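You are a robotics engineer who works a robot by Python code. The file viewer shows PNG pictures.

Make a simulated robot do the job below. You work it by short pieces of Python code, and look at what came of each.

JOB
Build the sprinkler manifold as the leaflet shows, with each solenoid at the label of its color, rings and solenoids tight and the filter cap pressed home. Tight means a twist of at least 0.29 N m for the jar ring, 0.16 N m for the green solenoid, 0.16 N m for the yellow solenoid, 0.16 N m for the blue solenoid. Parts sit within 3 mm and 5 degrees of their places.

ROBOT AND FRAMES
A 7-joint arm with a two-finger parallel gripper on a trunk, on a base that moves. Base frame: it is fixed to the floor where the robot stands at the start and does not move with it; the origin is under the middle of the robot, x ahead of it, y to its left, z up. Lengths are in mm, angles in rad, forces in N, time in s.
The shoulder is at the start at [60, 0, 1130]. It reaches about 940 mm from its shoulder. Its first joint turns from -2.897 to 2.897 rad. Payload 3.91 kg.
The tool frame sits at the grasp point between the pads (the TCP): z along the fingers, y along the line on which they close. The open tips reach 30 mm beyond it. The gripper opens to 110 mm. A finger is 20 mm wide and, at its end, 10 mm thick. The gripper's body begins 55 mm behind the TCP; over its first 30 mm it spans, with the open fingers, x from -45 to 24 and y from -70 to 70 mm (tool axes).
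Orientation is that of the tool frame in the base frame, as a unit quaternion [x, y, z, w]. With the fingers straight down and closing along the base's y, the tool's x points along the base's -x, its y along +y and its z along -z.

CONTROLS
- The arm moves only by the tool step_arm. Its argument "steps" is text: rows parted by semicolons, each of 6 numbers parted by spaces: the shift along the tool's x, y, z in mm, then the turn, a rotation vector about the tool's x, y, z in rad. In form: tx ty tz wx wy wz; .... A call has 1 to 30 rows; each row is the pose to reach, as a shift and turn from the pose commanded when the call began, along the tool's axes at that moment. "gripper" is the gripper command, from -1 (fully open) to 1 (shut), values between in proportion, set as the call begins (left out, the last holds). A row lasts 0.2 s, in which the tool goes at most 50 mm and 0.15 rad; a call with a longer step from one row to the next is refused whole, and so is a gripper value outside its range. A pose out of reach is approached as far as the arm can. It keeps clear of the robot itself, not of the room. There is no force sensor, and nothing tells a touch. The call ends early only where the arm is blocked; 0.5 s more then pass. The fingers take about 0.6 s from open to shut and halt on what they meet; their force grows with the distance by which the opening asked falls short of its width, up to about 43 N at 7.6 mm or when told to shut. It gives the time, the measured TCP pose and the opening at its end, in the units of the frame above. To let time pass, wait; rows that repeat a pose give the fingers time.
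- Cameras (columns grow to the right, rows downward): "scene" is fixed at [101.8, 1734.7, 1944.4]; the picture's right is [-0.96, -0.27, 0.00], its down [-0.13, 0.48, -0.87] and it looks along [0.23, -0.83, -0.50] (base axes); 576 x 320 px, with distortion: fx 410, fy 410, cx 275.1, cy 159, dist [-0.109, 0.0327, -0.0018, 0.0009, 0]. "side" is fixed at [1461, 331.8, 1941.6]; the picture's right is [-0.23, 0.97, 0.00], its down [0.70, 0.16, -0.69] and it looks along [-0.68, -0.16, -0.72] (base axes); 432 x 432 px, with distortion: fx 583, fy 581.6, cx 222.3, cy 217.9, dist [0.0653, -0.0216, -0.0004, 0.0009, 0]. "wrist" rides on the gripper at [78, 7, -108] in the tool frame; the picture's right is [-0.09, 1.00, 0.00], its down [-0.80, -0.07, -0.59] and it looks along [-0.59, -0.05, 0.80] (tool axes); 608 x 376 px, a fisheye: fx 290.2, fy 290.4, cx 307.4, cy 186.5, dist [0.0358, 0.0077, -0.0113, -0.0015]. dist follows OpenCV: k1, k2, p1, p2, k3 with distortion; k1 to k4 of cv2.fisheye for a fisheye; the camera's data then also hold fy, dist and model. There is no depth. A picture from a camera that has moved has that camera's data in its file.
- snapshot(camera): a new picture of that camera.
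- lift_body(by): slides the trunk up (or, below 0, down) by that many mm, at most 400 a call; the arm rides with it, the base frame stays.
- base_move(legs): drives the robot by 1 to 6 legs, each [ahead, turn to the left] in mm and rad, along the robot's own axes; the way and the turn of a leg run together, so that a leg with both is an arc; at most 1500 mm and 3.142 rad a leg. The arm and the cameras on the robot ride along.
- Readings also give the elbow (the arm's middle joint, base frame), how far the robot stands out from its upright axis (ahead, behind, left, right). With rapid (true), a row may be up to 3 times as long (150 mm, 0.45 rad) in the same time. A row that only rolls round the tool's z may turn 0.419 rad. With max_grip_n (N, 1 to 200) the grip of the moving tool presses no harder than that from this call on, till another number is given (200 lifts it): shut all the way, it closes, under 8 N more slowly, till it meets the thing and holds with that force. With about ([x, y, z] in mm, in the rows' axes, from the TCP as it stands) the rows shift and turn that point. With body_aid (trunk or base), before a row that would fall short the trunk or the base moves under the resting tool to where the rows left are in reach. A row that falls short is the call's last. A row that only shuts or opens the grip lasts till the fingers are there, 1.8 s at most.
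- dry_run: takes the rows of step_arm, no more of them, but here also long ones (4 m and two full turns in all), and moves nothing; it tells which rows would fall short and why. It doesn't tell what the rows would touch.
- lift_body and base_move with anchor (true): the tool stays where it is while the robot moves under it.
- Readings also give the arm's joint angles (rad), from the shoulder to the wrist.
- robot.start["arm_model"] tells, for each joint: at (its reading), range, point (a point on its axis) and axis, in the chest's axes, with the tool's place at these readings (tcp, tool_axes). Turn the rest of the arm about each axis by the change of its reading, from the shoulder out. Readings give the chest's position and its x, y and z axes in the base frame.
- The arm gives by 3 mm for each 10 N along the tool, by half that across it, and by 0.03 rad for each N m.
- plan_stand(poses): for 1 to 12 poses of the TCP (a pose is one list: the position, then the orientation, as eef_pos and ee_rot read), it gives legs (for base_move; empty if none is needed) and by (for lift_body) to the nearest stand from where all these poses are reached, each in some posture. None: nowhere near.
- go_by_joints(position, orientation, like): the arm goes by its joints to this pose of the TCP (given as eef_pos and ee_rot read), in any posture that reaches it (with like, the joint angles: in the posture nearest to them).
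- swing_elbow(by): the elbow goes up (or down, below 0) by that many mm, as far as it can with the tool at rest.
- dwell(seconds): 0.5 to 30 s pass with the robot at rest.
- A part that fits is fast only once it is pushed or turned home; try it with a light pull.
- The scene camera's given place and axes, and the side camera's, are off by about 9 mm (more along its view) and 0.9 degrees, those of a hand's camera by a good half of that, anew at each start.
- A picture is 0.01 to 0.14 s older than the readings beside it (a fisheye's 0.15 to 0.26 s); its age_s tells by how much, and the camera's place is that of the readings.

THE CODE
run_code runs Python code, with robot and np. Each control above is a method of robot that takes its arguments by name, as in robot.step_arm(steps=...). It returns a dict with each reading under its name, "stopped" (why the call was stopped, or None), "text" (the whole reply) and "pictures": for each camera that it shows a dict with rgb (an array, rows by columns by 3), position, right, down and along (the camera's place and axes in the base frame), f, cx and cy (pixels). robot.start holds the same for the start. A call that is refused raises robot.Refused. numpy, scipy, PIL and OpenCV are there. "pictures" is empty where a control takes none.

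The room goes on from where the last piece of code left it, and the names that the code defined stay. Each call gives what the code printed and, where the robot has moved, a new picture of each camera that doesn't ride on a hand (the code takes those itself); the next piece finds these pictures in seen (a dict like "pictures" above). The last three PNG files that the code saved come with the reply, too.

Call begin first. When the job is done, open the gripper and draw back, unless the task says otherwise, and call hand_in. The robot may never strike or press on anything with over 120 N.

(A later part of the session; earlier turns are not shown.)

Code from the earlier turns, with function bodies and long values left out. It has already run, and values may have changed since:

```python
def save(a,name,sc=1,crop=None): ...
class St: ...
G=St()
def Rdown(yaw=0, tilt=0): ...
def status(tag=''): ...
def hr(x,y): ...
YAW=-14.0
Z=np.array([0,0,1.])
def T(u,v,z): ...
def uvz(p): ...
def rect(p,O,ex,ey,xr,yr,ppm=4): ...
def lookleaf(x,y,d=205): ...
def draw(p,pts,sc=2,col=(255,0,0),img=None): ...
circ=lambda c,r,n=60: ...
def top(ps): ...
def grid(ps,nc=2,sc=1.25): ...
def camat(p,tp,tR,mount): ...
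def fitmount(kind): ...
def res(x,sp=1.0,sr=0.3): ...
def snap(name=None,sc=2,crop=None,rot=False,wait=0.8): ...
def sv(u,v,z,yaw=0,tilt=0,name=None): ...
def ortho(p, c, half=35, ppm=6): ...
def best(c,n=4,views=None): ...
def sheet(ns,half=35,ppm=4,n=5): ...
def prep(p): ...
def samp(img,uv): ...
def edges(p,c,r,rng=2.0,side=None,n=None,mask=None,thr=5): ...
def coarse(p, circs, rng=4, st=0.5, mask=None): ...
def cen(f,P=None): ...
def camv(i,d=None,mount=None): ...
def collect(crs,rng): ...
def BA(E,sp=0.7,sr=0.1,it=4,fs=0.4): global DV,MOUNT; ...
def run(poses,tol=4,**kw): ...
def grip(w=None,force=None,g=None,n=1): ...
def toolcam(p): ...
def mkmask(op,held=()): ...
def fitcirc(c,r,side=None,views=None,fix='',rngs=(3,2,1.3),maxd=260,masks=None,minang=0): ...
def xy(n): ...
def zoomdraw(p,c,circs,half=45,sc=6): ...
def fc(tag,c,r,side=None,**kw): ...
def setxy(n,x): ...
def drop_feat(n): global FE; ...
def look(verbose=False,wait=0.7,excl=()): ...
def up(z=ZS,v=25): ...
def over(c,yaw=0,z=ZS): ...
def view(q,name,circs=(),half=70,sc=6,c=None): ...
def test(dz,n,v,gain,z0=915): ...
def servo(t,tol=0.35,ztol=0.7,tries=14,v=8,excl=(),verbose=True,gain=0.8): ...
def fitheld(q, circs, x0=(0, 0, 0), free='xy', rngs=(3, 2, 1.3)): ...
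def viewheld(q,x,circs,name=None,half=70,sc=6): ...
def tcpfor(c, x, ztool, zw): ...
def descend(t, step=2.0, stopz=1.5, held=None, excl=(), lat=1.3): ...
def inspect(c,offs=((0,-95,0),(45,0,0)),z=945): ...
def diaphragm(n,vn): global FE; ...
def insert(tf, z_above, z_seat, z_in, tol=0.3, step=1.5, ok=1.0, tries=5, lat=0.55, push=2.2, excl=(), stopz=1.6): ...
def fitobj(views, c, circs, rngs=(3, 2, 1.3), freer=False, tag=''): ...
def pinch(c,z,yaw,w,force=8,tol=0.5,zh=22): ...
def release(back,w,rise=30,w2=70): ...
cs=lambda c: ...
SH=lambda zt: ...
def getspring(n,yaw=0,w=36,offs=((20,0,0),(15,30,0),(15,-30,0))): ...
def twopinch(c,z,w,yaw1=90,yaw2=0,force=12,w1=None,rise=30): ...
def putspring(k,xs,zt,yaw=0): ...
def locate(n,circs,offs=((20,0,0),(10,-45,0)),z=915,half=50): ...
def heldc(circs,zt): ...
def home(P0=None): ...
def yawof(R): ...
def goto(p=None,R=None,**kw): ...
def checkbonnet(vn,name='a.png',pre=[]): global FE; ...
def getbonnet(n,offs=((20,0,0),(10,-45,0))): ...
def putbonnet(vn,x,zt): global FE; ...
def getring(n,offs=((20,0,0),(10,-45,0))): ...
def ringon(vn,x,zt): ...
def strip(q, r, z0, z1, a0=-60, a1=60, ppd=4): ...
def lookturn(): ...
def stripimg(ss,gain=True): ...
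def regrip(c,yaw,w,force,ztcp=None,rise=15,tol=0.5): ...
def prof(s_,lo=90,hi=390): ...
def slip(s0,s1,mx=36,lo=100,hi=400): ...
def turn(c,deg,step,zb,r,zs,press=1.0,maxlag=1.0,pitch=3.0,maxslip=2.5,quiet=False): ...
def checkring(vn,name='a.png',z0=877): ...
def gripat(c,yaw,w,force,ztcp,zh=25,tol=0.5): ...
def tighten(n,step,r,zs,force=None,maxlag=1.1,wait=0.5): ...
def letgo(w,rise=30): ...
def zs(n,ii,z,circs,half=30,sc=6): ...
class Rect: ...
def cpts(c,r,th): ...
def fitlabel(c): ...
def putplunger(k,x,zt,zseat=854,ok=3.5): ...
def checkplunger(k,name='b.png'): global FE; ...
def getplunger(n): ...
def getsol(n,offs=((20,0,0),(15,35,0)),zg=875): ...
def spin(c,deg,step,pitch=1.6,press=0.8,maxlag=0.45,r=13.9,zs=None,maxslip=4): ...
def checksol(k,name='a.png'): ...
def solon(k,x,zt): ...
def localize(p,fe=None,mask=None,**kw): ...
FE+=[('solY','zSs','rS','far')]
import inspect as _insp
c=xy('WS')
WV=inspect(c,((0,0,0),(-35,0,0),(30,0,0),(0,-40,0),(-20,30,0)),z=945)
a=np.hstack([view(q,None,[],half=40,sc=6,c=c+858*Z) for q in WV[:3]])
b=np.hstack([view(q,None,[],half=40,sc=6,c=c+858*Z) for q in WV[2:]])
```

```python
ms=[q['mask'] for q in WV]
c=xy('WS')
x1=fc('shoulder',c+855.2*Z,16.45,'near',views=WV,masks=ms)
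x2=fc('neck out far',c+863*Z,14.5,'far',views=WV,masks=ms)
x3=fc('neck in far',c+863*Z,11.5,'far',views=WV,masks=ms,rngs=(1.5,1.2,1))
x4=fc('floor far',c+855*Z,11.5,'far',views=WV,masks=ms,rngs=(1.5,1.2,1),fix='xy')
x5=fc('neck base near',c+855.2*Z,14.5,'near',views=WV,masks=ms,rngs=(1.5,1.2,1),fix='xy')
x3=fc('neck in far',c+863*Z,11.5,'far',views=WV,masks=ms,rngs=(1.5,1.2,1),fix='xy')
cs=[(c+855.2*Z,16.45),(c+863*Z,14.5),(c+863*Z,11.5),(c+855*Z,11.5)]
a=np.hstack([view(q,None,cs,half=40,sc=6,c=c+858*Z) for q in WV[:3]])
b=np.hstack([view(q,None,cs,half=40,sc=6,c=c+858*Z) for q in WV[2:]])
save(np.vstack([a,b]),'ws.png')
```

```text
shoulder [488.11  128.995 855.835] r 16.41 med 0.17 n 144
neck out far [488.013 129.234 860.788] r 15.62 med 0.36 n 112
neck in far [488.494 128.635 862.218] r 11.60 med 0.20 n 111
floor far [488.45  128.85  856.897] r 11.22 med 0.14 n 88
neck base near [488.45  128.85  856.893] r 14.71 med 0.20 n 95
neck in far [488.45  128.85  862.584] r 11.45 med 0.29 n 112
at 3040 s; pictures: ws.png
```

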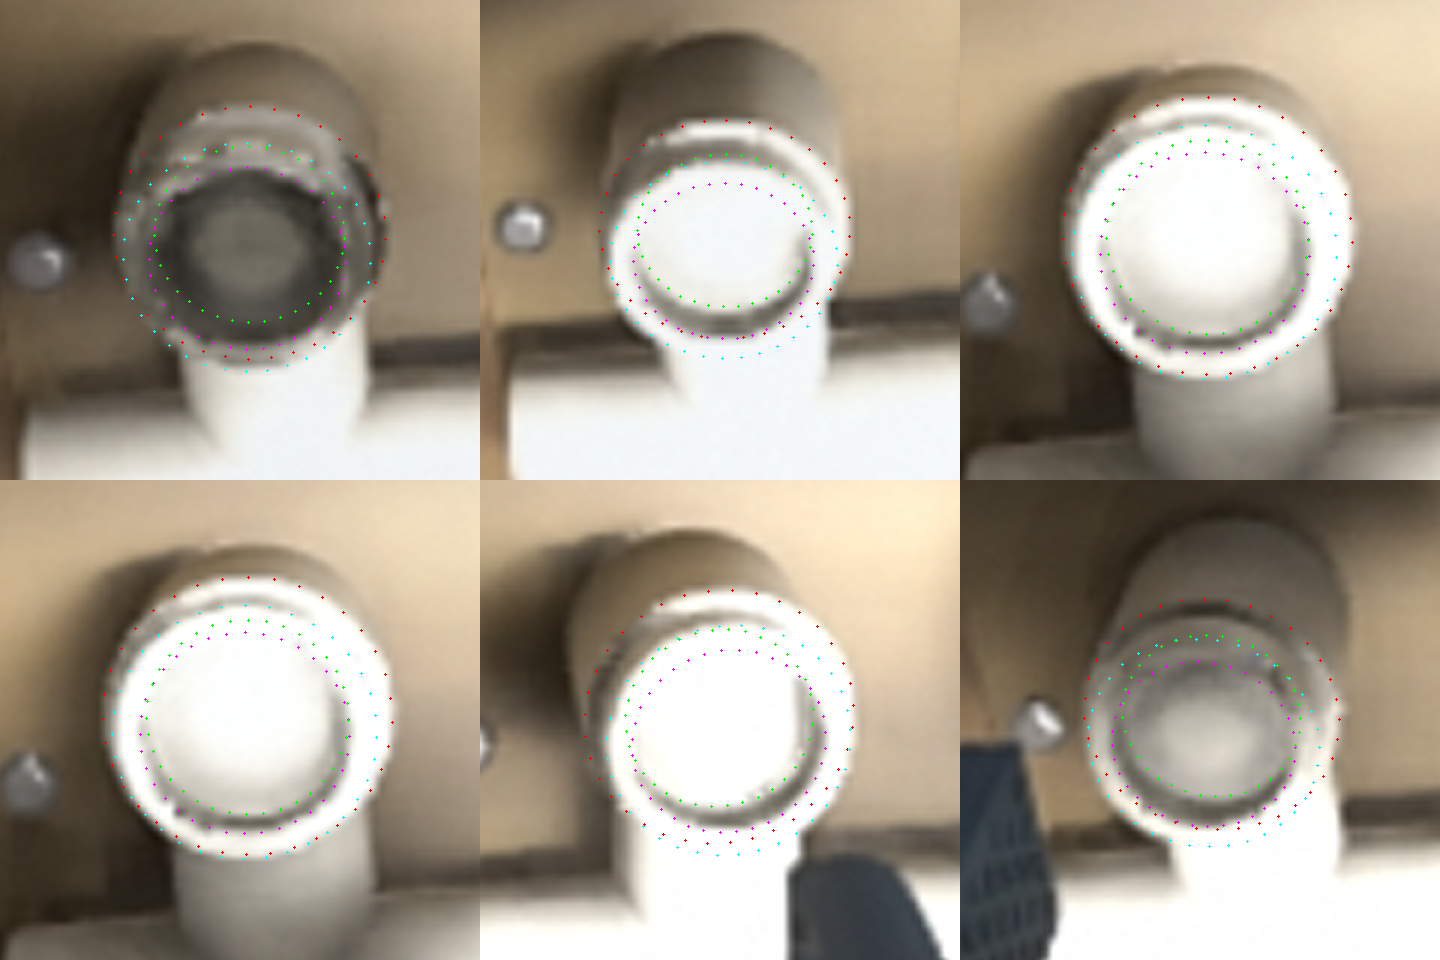

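```python
FC=[(867.04,7.96,None),(866.9,10.9,'far'),(827.4,10.9,'near')]
c=xy('F'); print(uvz(c))
over(c,0,z=990); grip(44)
FV=inspect(c,((0,30,0),(20,0,0),(0,0,0)),z=925)
for q in FV: print(uvz(q['true']),q['n'],round(q['med'],2),q['sd'].round(2))
c2=fitobj(FV,c,FC,tag='F',rngs=(2,1.5,1.2))
save(np.hstack([view(q,None,[(c2+z*Z,r) for z,r,_ in FC],half=45,sc=5,c=c2+850*Z) for q in FV]),'f.png')
_=snap('w.png')
```

```text
[611.608  22.505   0.   ]
[610.828  52.619 924.638] 94 0.18 [0.18 0.16 0.34]
[630.833  21.961 924.256] 116 0.25 [0.16 0.14 0.32]
[611.297  23.263 923.967] 113 0.21 [0.19 0.15 0.33]
F at [611.298  22.657] dr 0.00 med 0.28 n 181
at 3048 s; pictures: scene, side, f.png, w.png
```

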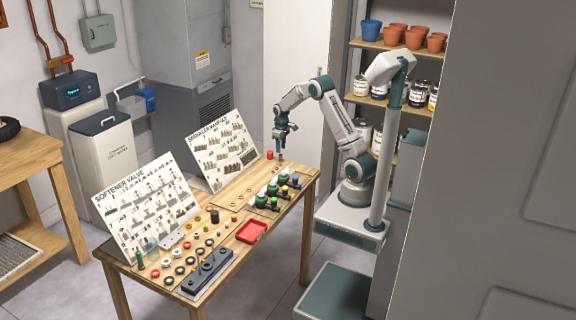

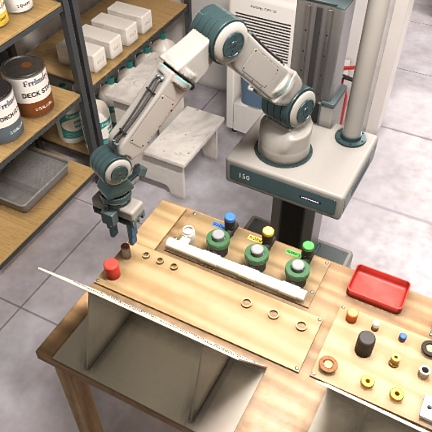

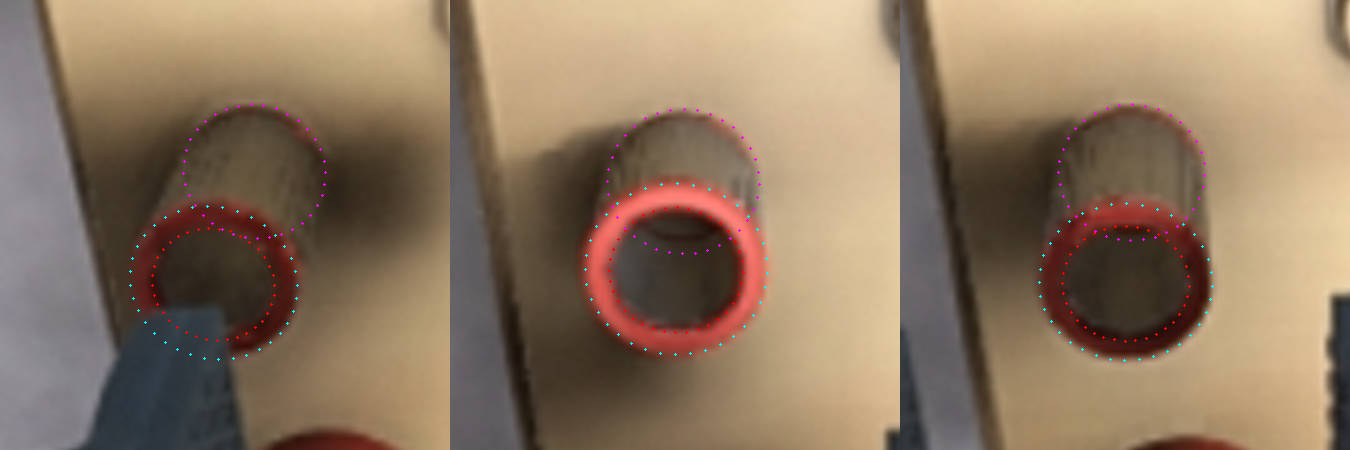

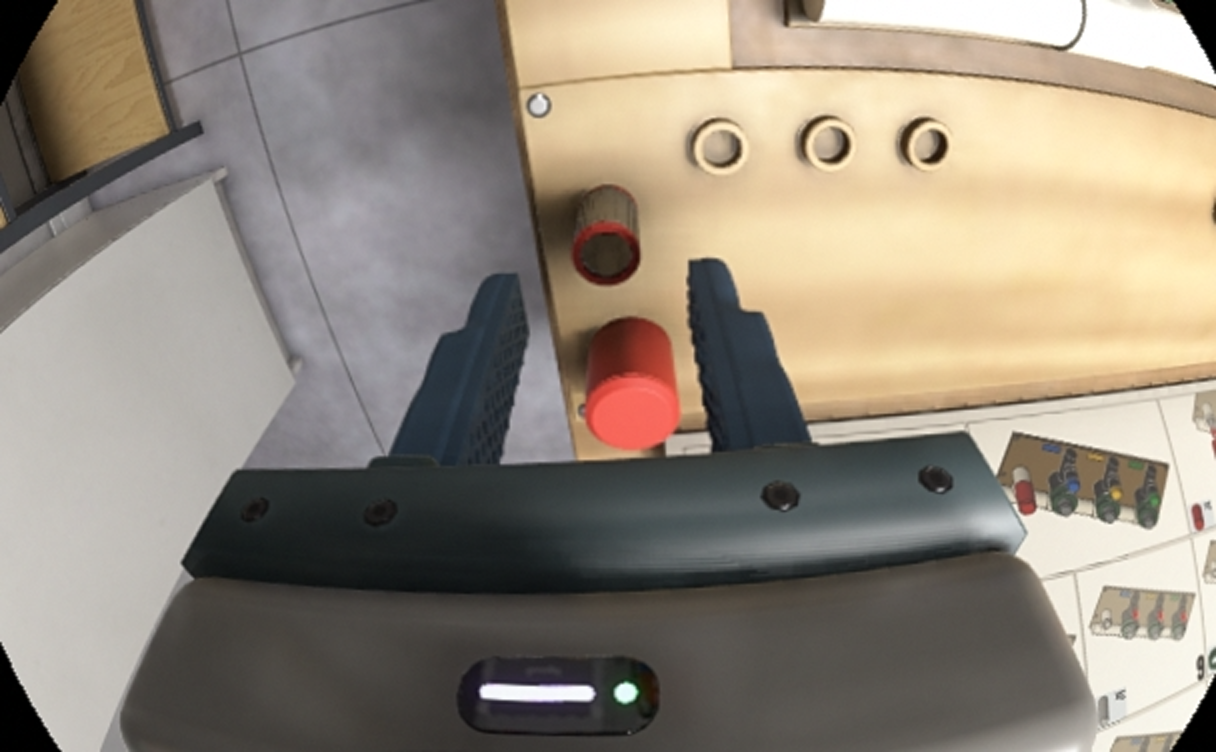

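```python
cF=(c+c2)/2
qa,qb,op=pinch(cF,877,0,36,force=8,tol=0.45,zh=26)
zt=qb['true'][2]; HC=heldc(FC,zt); print(zt,HC)
x=fitheld(qb,HC)
a=viewheld(qb,x,HC,'h.png')
```

```text
servo [611.453  22.581 877.   ] err [-0.34   0.292  0.651] tries 14 n 105 med 0.23
opening 21.4 tcp [611.51   22.997 877.836] moved [0.397 0.124 0.186] sd [0.17 0.11 0.28]
877.8364911785018 [(np.float64(10.79649117850181), 7.96, None), (np.float64(10.936491178501797), 10.9, 'far'), (np.float64(50.4364911785018), 10.9, 'near')]
held [-0.085 -0.355  0.   ] med 0.29 n 45
at 3069 s; pictures: scene, side, h.png
```

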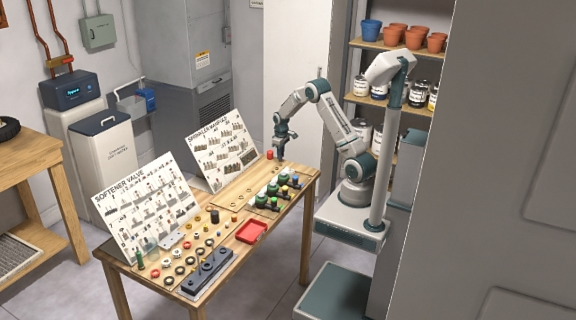

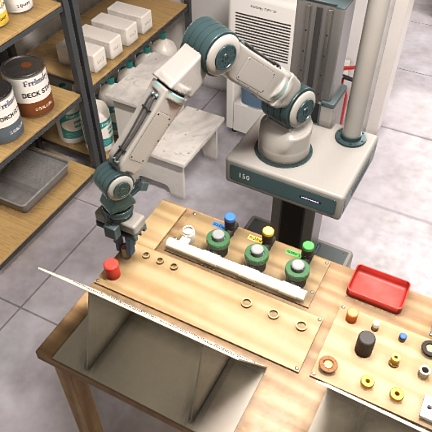

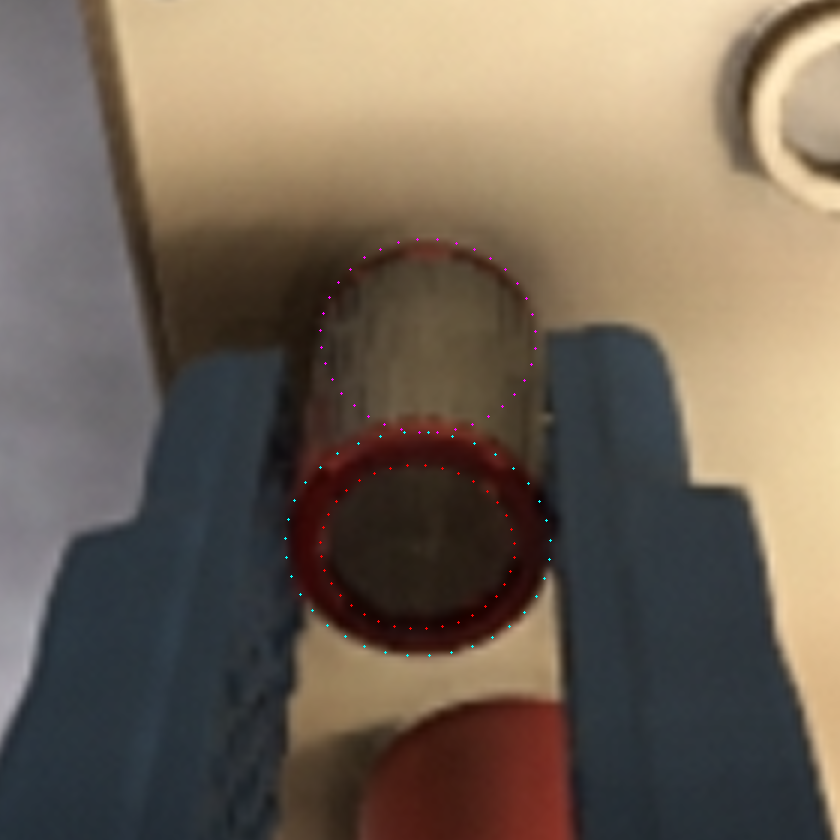

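```python
drop_feat('F'); zb=zt-826.9
G.held=[(11.5,zt-867.5,zb)]
goto(G.p+12*Z,v=4,show=False); q=look(); x=fitheld(q,HC); a1=viewheld(q,x,HC)
cw=xy('WS')
over(cw,0,z=960)
goto(np.r_[cw[:2],863+zb+20],v=15,show=False); q=look(); x=fitheld(q,HC); print(uvz(q['true']),q['sd'].round(2),uvz(q['d'][3:]),G.last['opening'])
for k in range(3): fitheld(q,[HC[k]])
a2=viewheld(q,x,HC); save(np.hstack([a1,a2]),'h.png')
```

```text
held [-0.033 -0.367  0.   ] med 0.29 n 43
held [ 0.013 -0.116  0.   ] med 0.29 n 42
[489.123 129.613 932.872] [0.13 0.1  0.16] [ 0.01   0.099 -0.073] 21.4
held [ 0.055 -0.119  0.   ] med 0.18 n 15
held [ 0.155 -0.12   0.   ] med 0.12 n 11
held [-0.636 -0.176  0.   ] med 0.26 n 16
at 3075 s; pictures: scene, side, h.png
```

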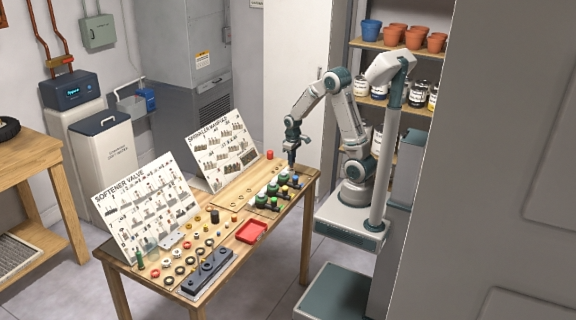

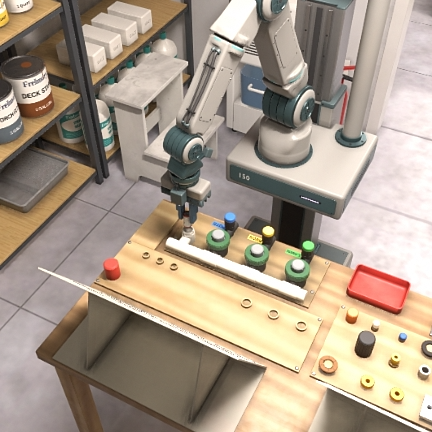

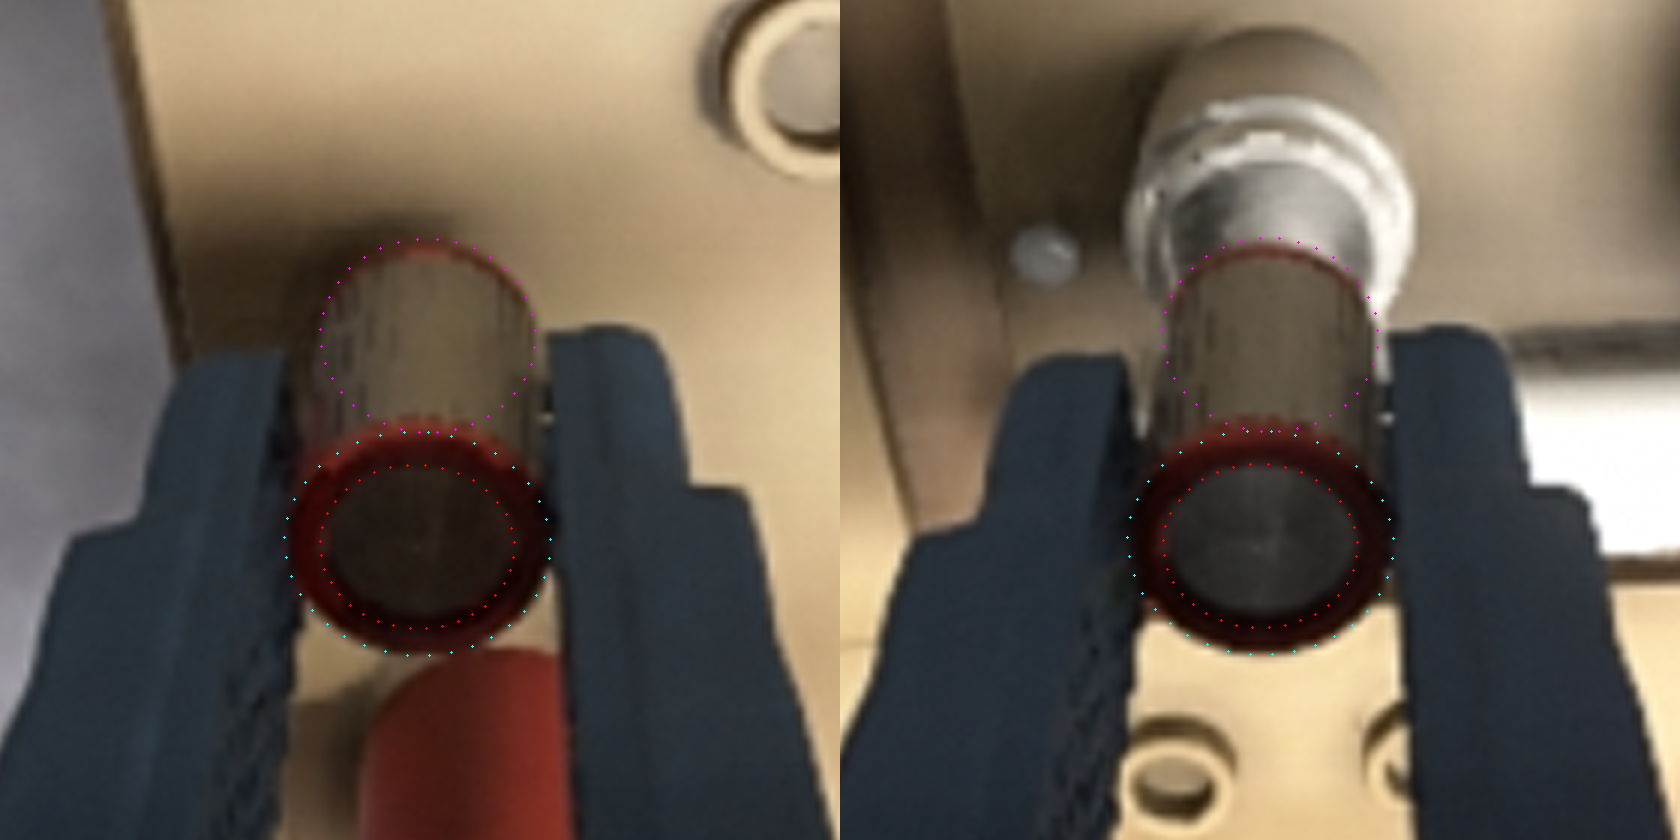

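```python
xh=np.array([-0.15,-0.17,0]); cw=T(488.35,128.85,0)
tf=lambda z: tcpfor(cw,xh,zb,z)
goto(tf(870)-G.d,v=6,show=False); look()
q,z,ok=insert(tf,864.0,856.0,861.0,tol=0.25,step=1.5,ok=1.2,lat=0.55,tries=4,stopz=1.0,push=1.8)
print(z,ok); x=fitheld(q,HC); 
view(q,'h.png',[(cw+855.6*Z,16.45),(cw+862*Z,11.5),(cw+862*Z,14.5)],half=60,sc=7,c=cw+875*Z);
```

```text
servo [488.2   129.02  914.936] err [-0.16   0.035 -0.519] tries 13 n 289 med 0.22
  z 862.45 exy [-0.16  0.04] lag 0.47 med 0.25
  z 860.63 exy [ 0.08 -0.38] lag 0.15 med 0.26
  z 858.65 exy [ 0.11 -0.39] lag -0.33 med 0.25
  z 857.61 exy [-0.25 -0.37] lag 0.13 med 0.25
  z 855.97 exy [-0.13 -0.43] lag -0.01 med 0.26
  z 855.38 exy [-0.33  0.1 ] lag 0.90 med 0.22
  z 855.27 exy [-0.32  0.12] lag 1.07 med 0.23
855.273594697654 True
held [ 0.134 -0.037  0.   ] med 0.22 n 39
at 3100 s; pictures: scene, side, h.png
```

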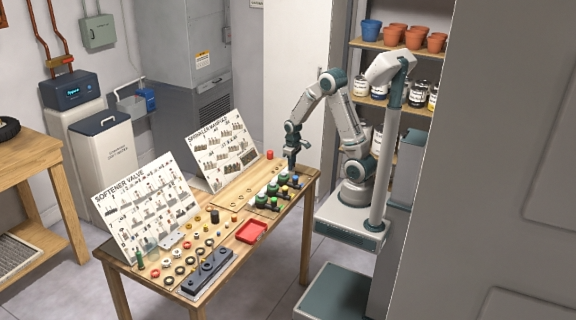

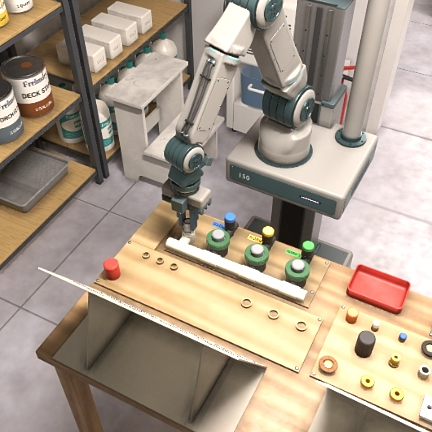

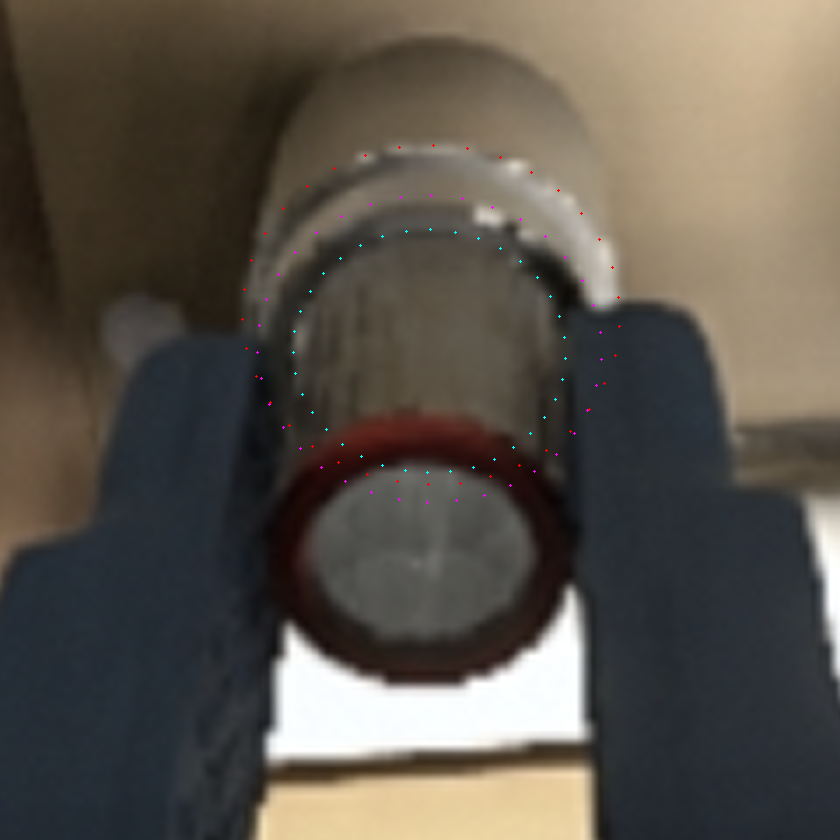

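```python
goto(G.p-1.5*Z,show=False); q=look(); print('z',q['true'][2]-zb, uvz(q['true']-tf(855))); fitheld(q,HC)
release(2.0,36,rise=35,w2=None)
q=look()
FS=[(895.7,7.96,None),(895.6,10.9,'far')]
FV2=inspect(cw,((0,0,0),(30,0,0),(-25,0,0),(0,-35,0)),z=955)
ms=[q['mask'] for q in FV2]
fc('filter top in',cw+895.7*Z,7.96,None,views=FV2,masks=ms); fc('filter top out',cw+895.6*Z,10.9,'far',views=FV2,masks=ms)
save(np.hstack([view(q,None,[(cw+z*Z,r) for z,r,_ in FS]+[(cw+855.6*Z,16.45)],half=50,sc=4,c=cw+875*Z) for q in FV2]),'f.png')
```

```text
note: off by [0.988 1.6   4.172] deg 0.2
z 855.2312610616091 [-0.3    0.091  0.231]
held [ 0.059 -0.071  0.   ] med 0.25 n 42
filter top in [487.524 128.991 896.359] r 8.09 med 0.21 n 102
filter top out [488.365 128.772 894.583] r 10.74 med 0.18 n 77
at 3110 s; pictures: scene, side, f.png
```

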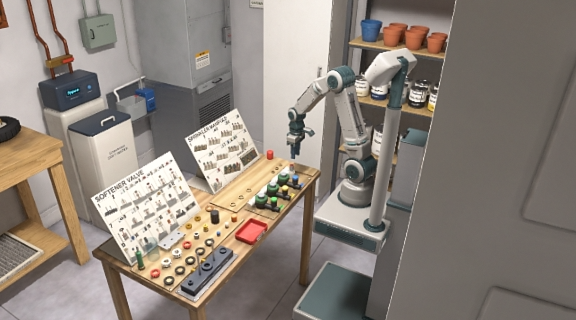

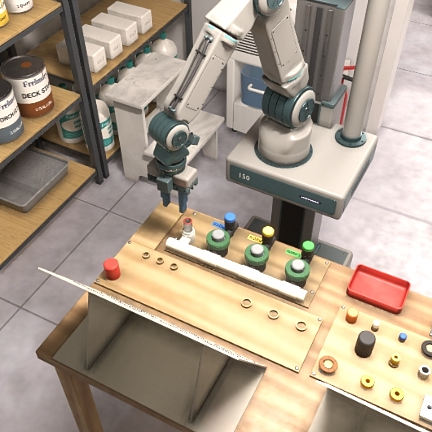

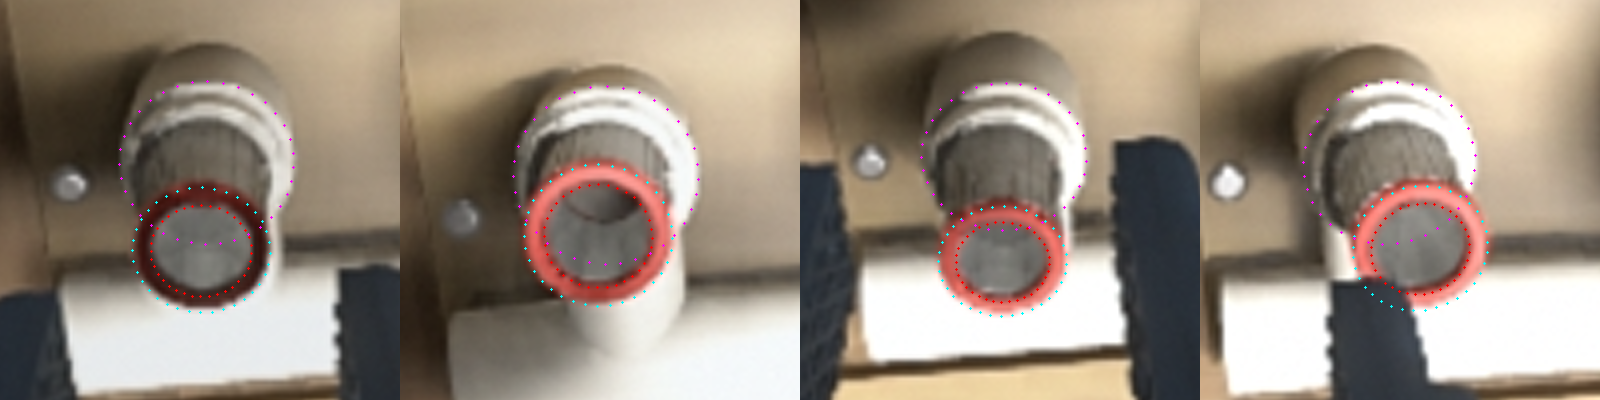

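```python
RCC=[(828.2,17.7,'near'),(871.3,17.2,'far')]
c=xy('RC'); print(uvz(c))
over(c+T(-30,0,0),0,z=990); grip(56)
RV=inspect(c,((-40,40,0),(-40,0,0),(0,0,0),(0,25,0)),z=930)
for q in RV: print(uvz(q['true']),q['n'],round(q['med'],2),q['sd'].round(2),uvz(q['true']-q['tcp']).round(2))
c2=fitobj(RV,c,RCC,tag='RC',rngs=(2,1.5,1.2))
ms=[q['mask'] for q in RV]
fc('bottom',c2+828.2*Z,17.7,'near',views=RV,masks=ms); fc('top',c2+871.3*Z,17.2,'far',views=RV,masks=ms)
save(np.hstack([view(q,None,[(c2+z*Z,r) for z,r,_ in RCC],half=50,sc=4,c=c2+850*Z) for q in RV]),'f.png')
_=snap('w.png')
```

```text
[675.    26.35   0.  ]
[633.029  67.021 928.879] 80 0.24 [0.18 0.17 0.41] [-1.46  0.24  0.48]
[634.537  28.213 930.27 ] 89 0.19 [0.19 0.17 0.35] [-0.32  0.92 -1.03]
[674.657  29.011 929.354] 30 0.07 [0.46 0.25 1.67] [ 0.    0.55 -0.75]
[674.663  52.285 927.598] 32 0.18 [0.44 0.37 1.67] [-1.8   0.91 -1.8 ]
RC at [674.878  26.353] dr 0.00 med 0.24 n 218
bottom [675.397  26.163 828.287] r 18.08 med 0.14 n 126
top [673.627  26.574 871.228] r 17.66 med 0.16 n 109
at 3119 s; pictures: scene, side, f.png, w.png
```

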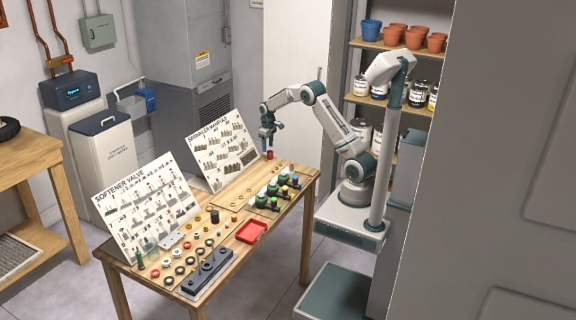

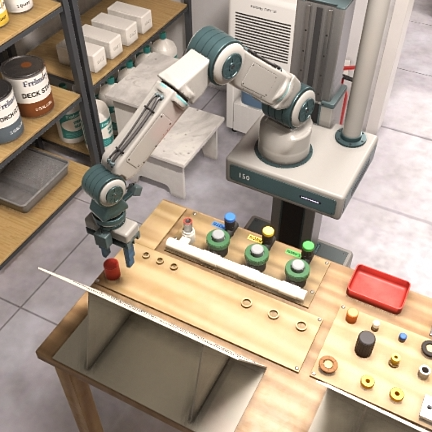

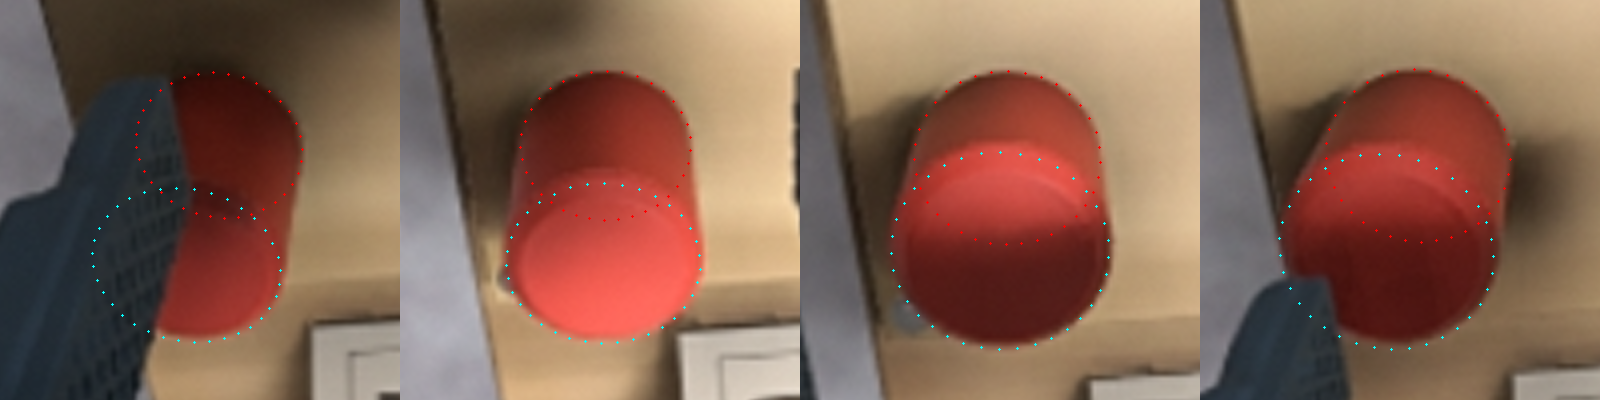

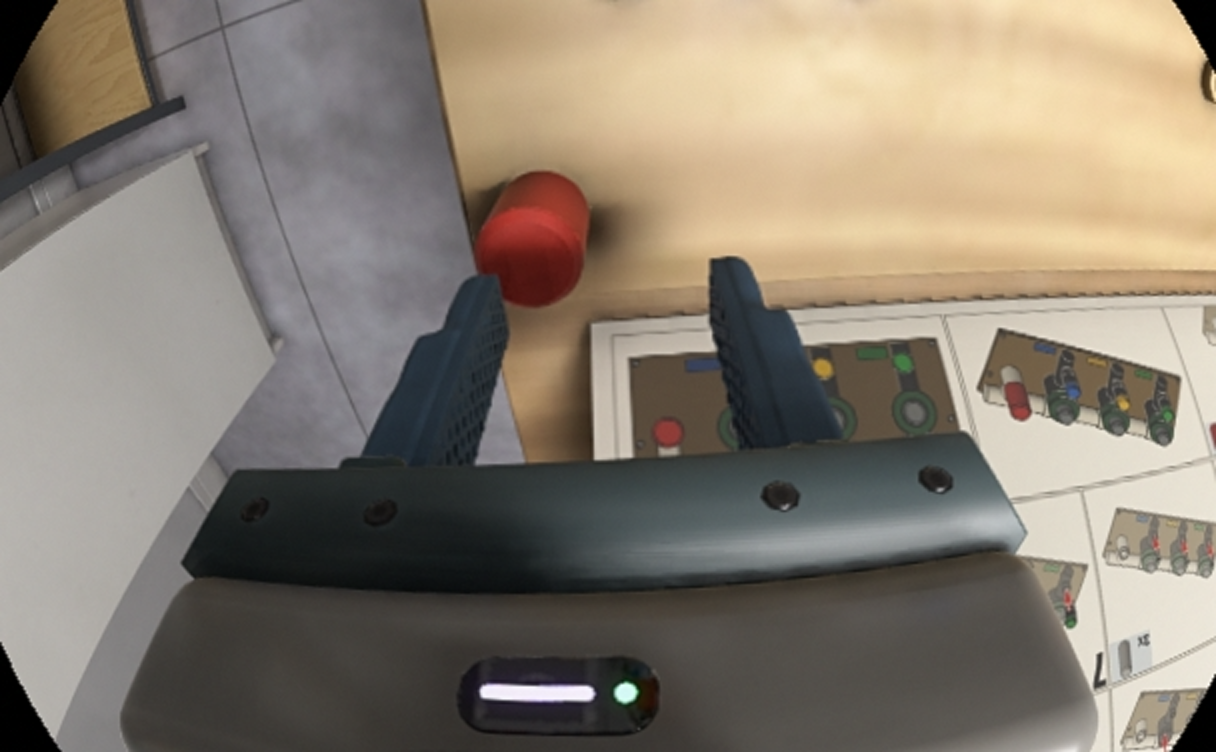

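```python
cR=T(674.9,26.35,0)
for z,r,s_ in [(872.5,15.6,None),(872.5,15.6,'near'),(870,17.8,'near'),(870,17.8,'far'),(827.5,17.8,'near')]:
    fc('%s %s %s'%(z,r,s_),cR+z*Z,r,s_,views=RV,masks=ms,fix='xy',rngs=(1.3,1,1))
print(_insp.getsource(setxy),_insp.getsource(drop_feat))
goto(np.r_[cR[:2],915]-T(0,1.5,0),show=False); q=look(); print(uvz(q['true']),uvz(q['tcp']),q['sd'].round(2))
goto(G.p-20*Z,v=6,show=False); q=look(); print(uvz(q['true']),uvz(q['tcp']),q['sd'].round(2))
HC=heldc(RCC,q['tcp'][2]-0.6); x=fitheld(q,HC); x=fitheld(q,HC,x,free='xyz'); viewheld(q,x,HC,'h.png');
```

```text
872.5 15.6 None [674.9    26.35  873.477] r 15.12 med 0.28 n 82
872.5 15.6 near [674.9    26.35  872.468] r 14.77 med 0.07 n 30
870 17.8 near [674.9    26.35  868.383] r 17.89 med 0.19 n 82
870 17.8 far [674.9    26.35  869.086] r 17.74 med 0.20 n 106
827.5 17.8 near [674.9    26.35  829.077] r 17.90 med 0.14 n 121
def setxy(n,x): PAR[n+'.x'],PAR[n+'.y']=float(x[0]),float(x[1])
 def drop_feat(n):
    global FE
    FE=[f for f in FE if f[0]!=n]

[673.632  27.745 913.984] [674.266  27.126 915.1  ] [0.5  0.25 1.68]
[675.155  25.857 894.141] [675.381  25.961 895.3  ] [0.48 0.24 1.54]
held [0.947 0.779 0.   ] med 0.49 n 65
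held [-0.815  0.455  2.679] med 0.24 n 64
at 3123 s; pictures: scene, side, h.png
```

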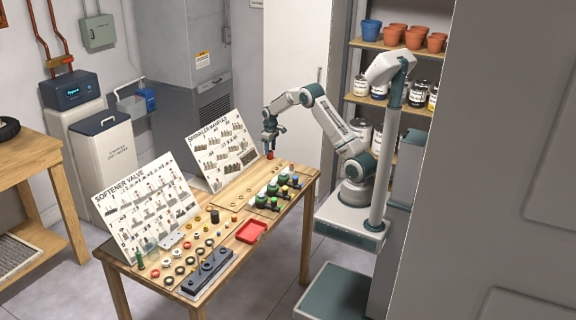

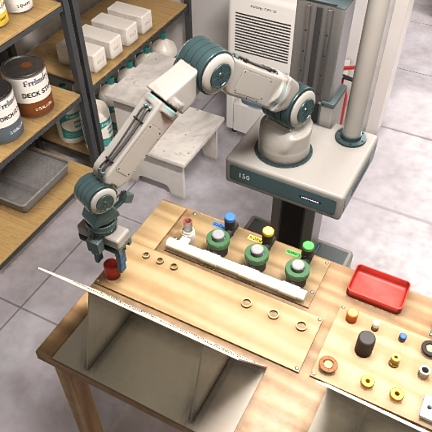

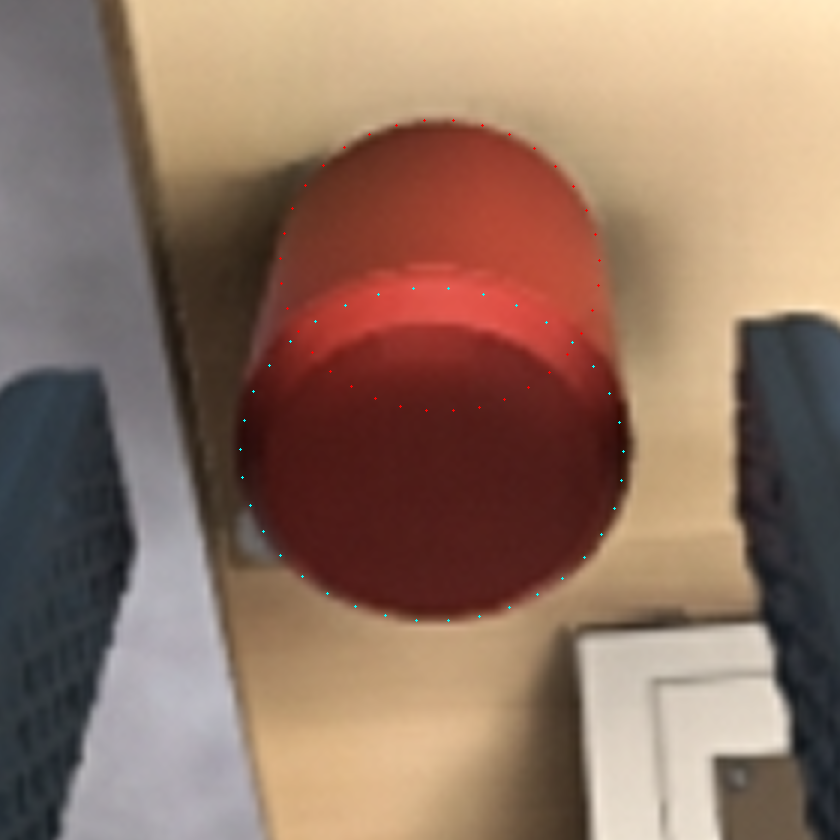

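```python
RCC=[(827.3,17.75,'near'),(869,17.75,None),(872.2,14.8,'near')]
def rel(q,zt=None,pr=True):
    zt=q['tcp'][2]-0.6 if zt is None else zt
    H=heldc(RCC,zt); x=fitheld(q,H,rngs=(2,1.5)); x2=fitheld(q,H,x,free='xyz',rngs=(1.5,1.2,1.0)); return H,x,x2
H,x,x2=rel(q); a1=viewheld(q,x2,H)
for k in range(3): fitheld(q,[H[k]],x2,rngs=(1.3,1.))
goto(G.p-15*Z,v=5,show=False); q=look(); print(uvz(q['true']),uvz(q['tcp']),q['sd'].round(2))
H,x,x2=rel(q); a2=viewheld(q,x2,H); save(np.hstack([a1,a2]),'h.png')
for k in range(3): fitheld(q,[H[k]],x2,rngs=(1.3,1.))
```

```text
held [-0.042  0.603  0.   ] med 0.25 n 119
held [-0.562  0.548  0.949] med 0.16 n 114
held [-0.651  0.468  0.949] med 0.07 n 31
held [-0.517  0.574  0.949] med 0.24 n 54
held [-0.483  0.586  0.949] med 0.09 n 26
[675.608  25.647 878.751] [676.108  23.874 880.3  ] [0.47 0.21 1.39]
held [0.293 0.812 0.   ] med 0.33 n 115
held [-0.517  0.638  1.457] med 0.18 n 110
held [-0.594  0.52   1.457] med 0.12 n 30
held [-0.481  0.666  1.457] med 0.16 n 57
held [-0.436  0.68   1.457] med 0.13 n 24
at 3124 s; pictures: scene, side, h.png
```

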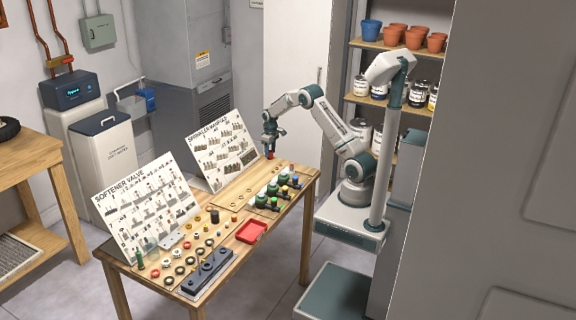

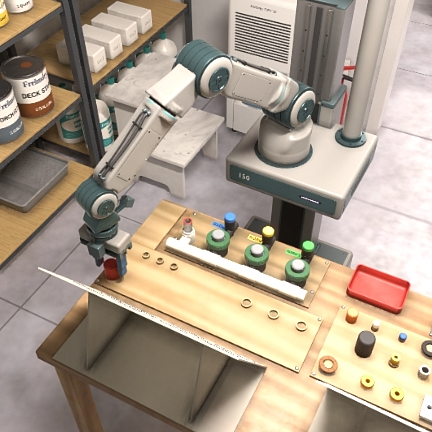

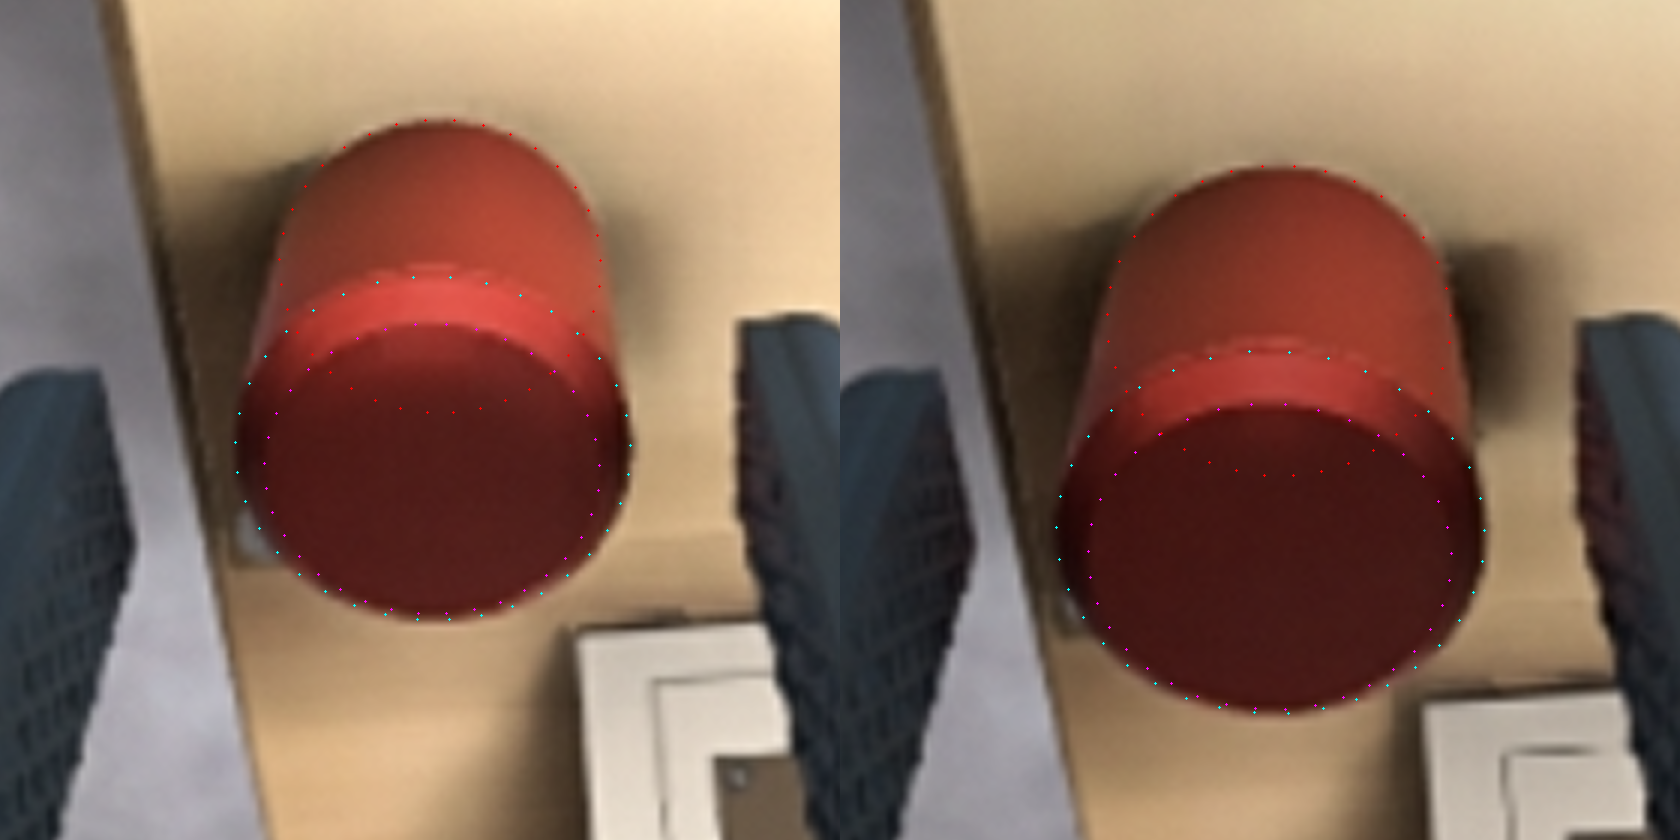

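```python
goto(G.p+T(0.2,0.7,-2),v=5,show=False); q=look(); print(uvz(q['true']),uvz(q['tcp'])); H,x,x2=rel(q)
op=grip(g=1,force=10,n=3); q=look(); print(op,uvz(q['true']),uvz(q['tcp']),uvz(G.p)); H,x,x2=rel(q); a1=viewheld(q,x2,H)
ztC=q['tcp'][2]-0.6; HCap=H; xCap=x2.copy()
drop_feat('RC'); G.held=[(18.5,ztC-873,ztC-826.5)]
goto(G.p+10*Z,v=4,show=False); p=snap(wait=0.7); q=look(); x=fitheld(q,HCap,xCap,free='xyz',rngs=(1.5,1.2,1)); a2=viewheld(q,x,HCap); save(np.hstack([a1,a2]),'h.png')
```

```text
[675.87   26.665 875.617] [676.327  26.3   878.   ]
held [ 0.246 -0.376  0.   ] med 0.21 n 120
held [-0.121 -0.444  0.616] med 0.21 n 118
35.4 [675.946  26.536 875.76 ] [676.643  26.275 878.4  ] [675.1   25.55 878.  ]
held [-0.01  -0.148  0.   ] med 0.21 n 85
held [-0.228 -0.123  0.367] med 0.20 n 80
  (no landmarks, using the reading)
held [ 0.106 -0.164 -0.13 ] med 0.19 n 80
at 3131 s; pictures: scene, side, h.png
```

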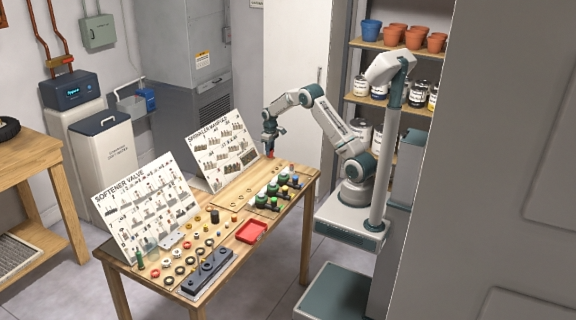

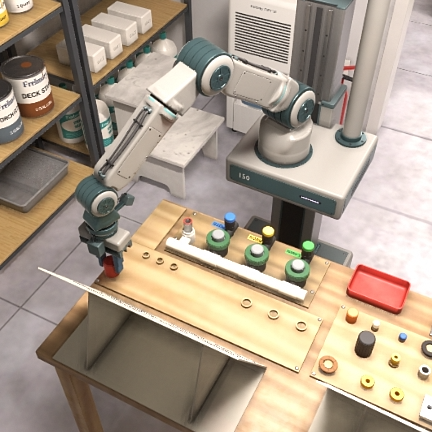

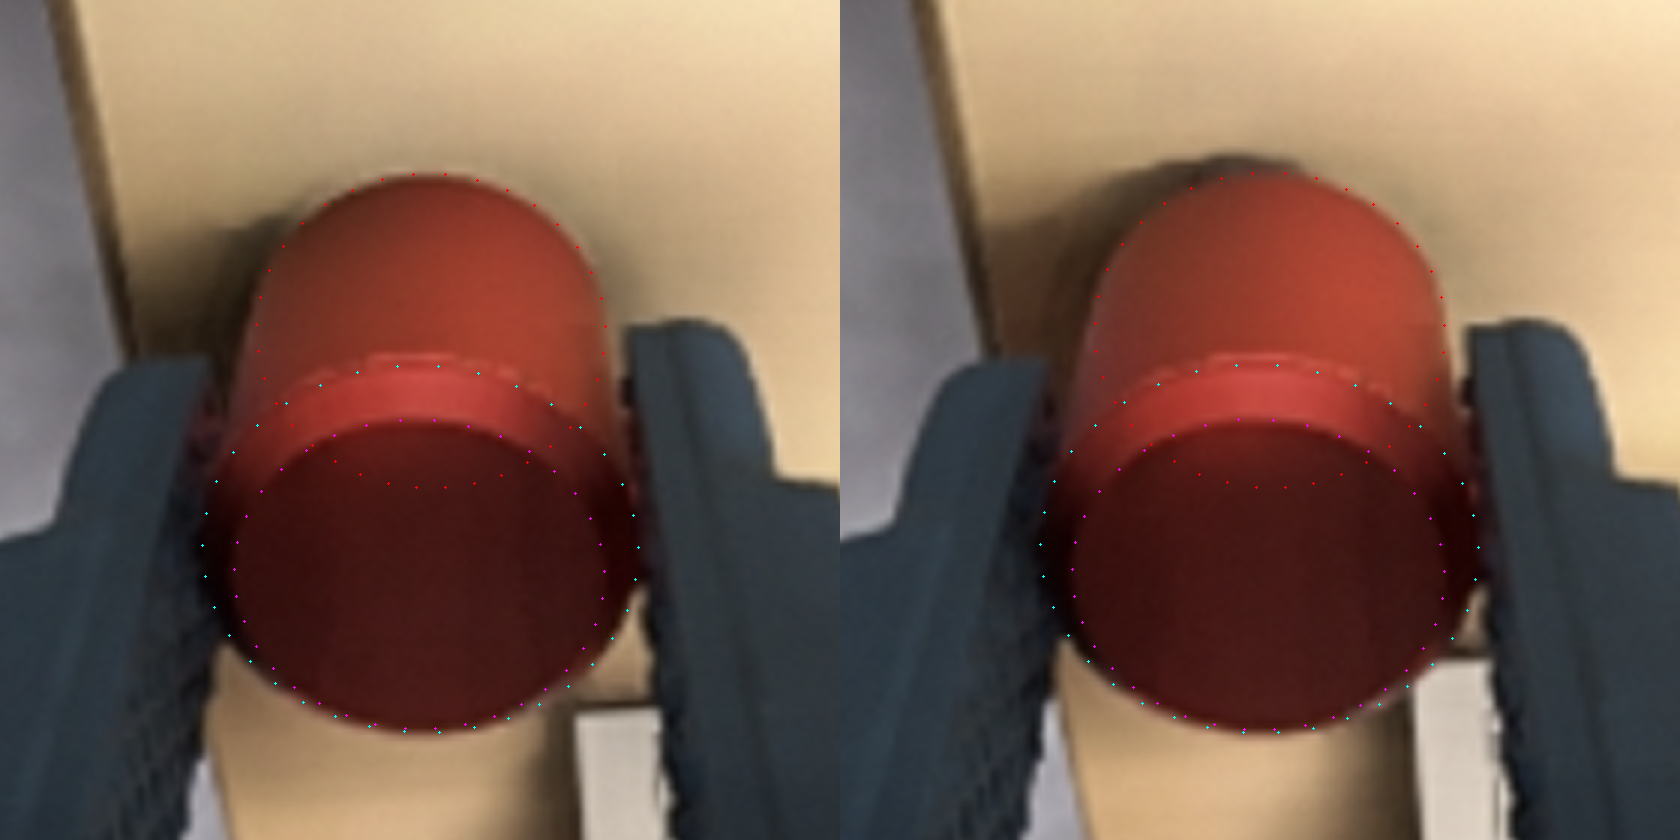

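```python
op=grip(g=1,force=28,n=3); print(op)
up(990); cw=T(488.35,128.85,0); over(cw,0,z=990)
zbC=ztC+0.1-826.9
goto(np.r_[cw[:2],896+zbC+12],v=15,show=False); q=look(); print(uvz(q['true']),q['n'],q['sd'].round(2),uvz(q['d'][3:]),G.last['opening'])
x=fitheld(q,HCap,xCap,free='xyz',rngs=(1.5,1.2,1))
for k in range(3): fitheld(q,[HCap[k]],[0,-0.15,0.1],rngs=(1.3,1.))
a1=viewheld(q,x,HCap,half=90,sc=5)
xh=np.array([-0.15,-0.17,0]); tf=lambda z: tcpfor(cw,xh,zbC,z)
q=servo(tf(900),tol=0.5,v=6)
a2=view(q,None,[(cw+855.6*Z,16.45),(cw+895.5*Z,10.9)],half=90,sc=5,c=cw+915*Z); save(np.hstack([a1,a2]),'h.png')
```

```text
35.4
[487.169 129.538 959.943] 278 [0.16 0.12 0.2 ] [-0.002  0.097 -0.072] 35.4
held [-0.119 -0.237  0.304] med 0.19 n 81
held [-0.205 -0.33   0.1  ] med 0.10 n 28
held [ 0.021 -0.219  0.1  ] med 0.13 n 32
held [ 0.185 -0.084  0.1  ] med 0.10 n 19
servo [488.2  129.02 951.  ] err [-0.087 -0.034 -0.234] tries 2 n 263 med 0.18
at 3139 s; pictures: scene, side, h.png
```

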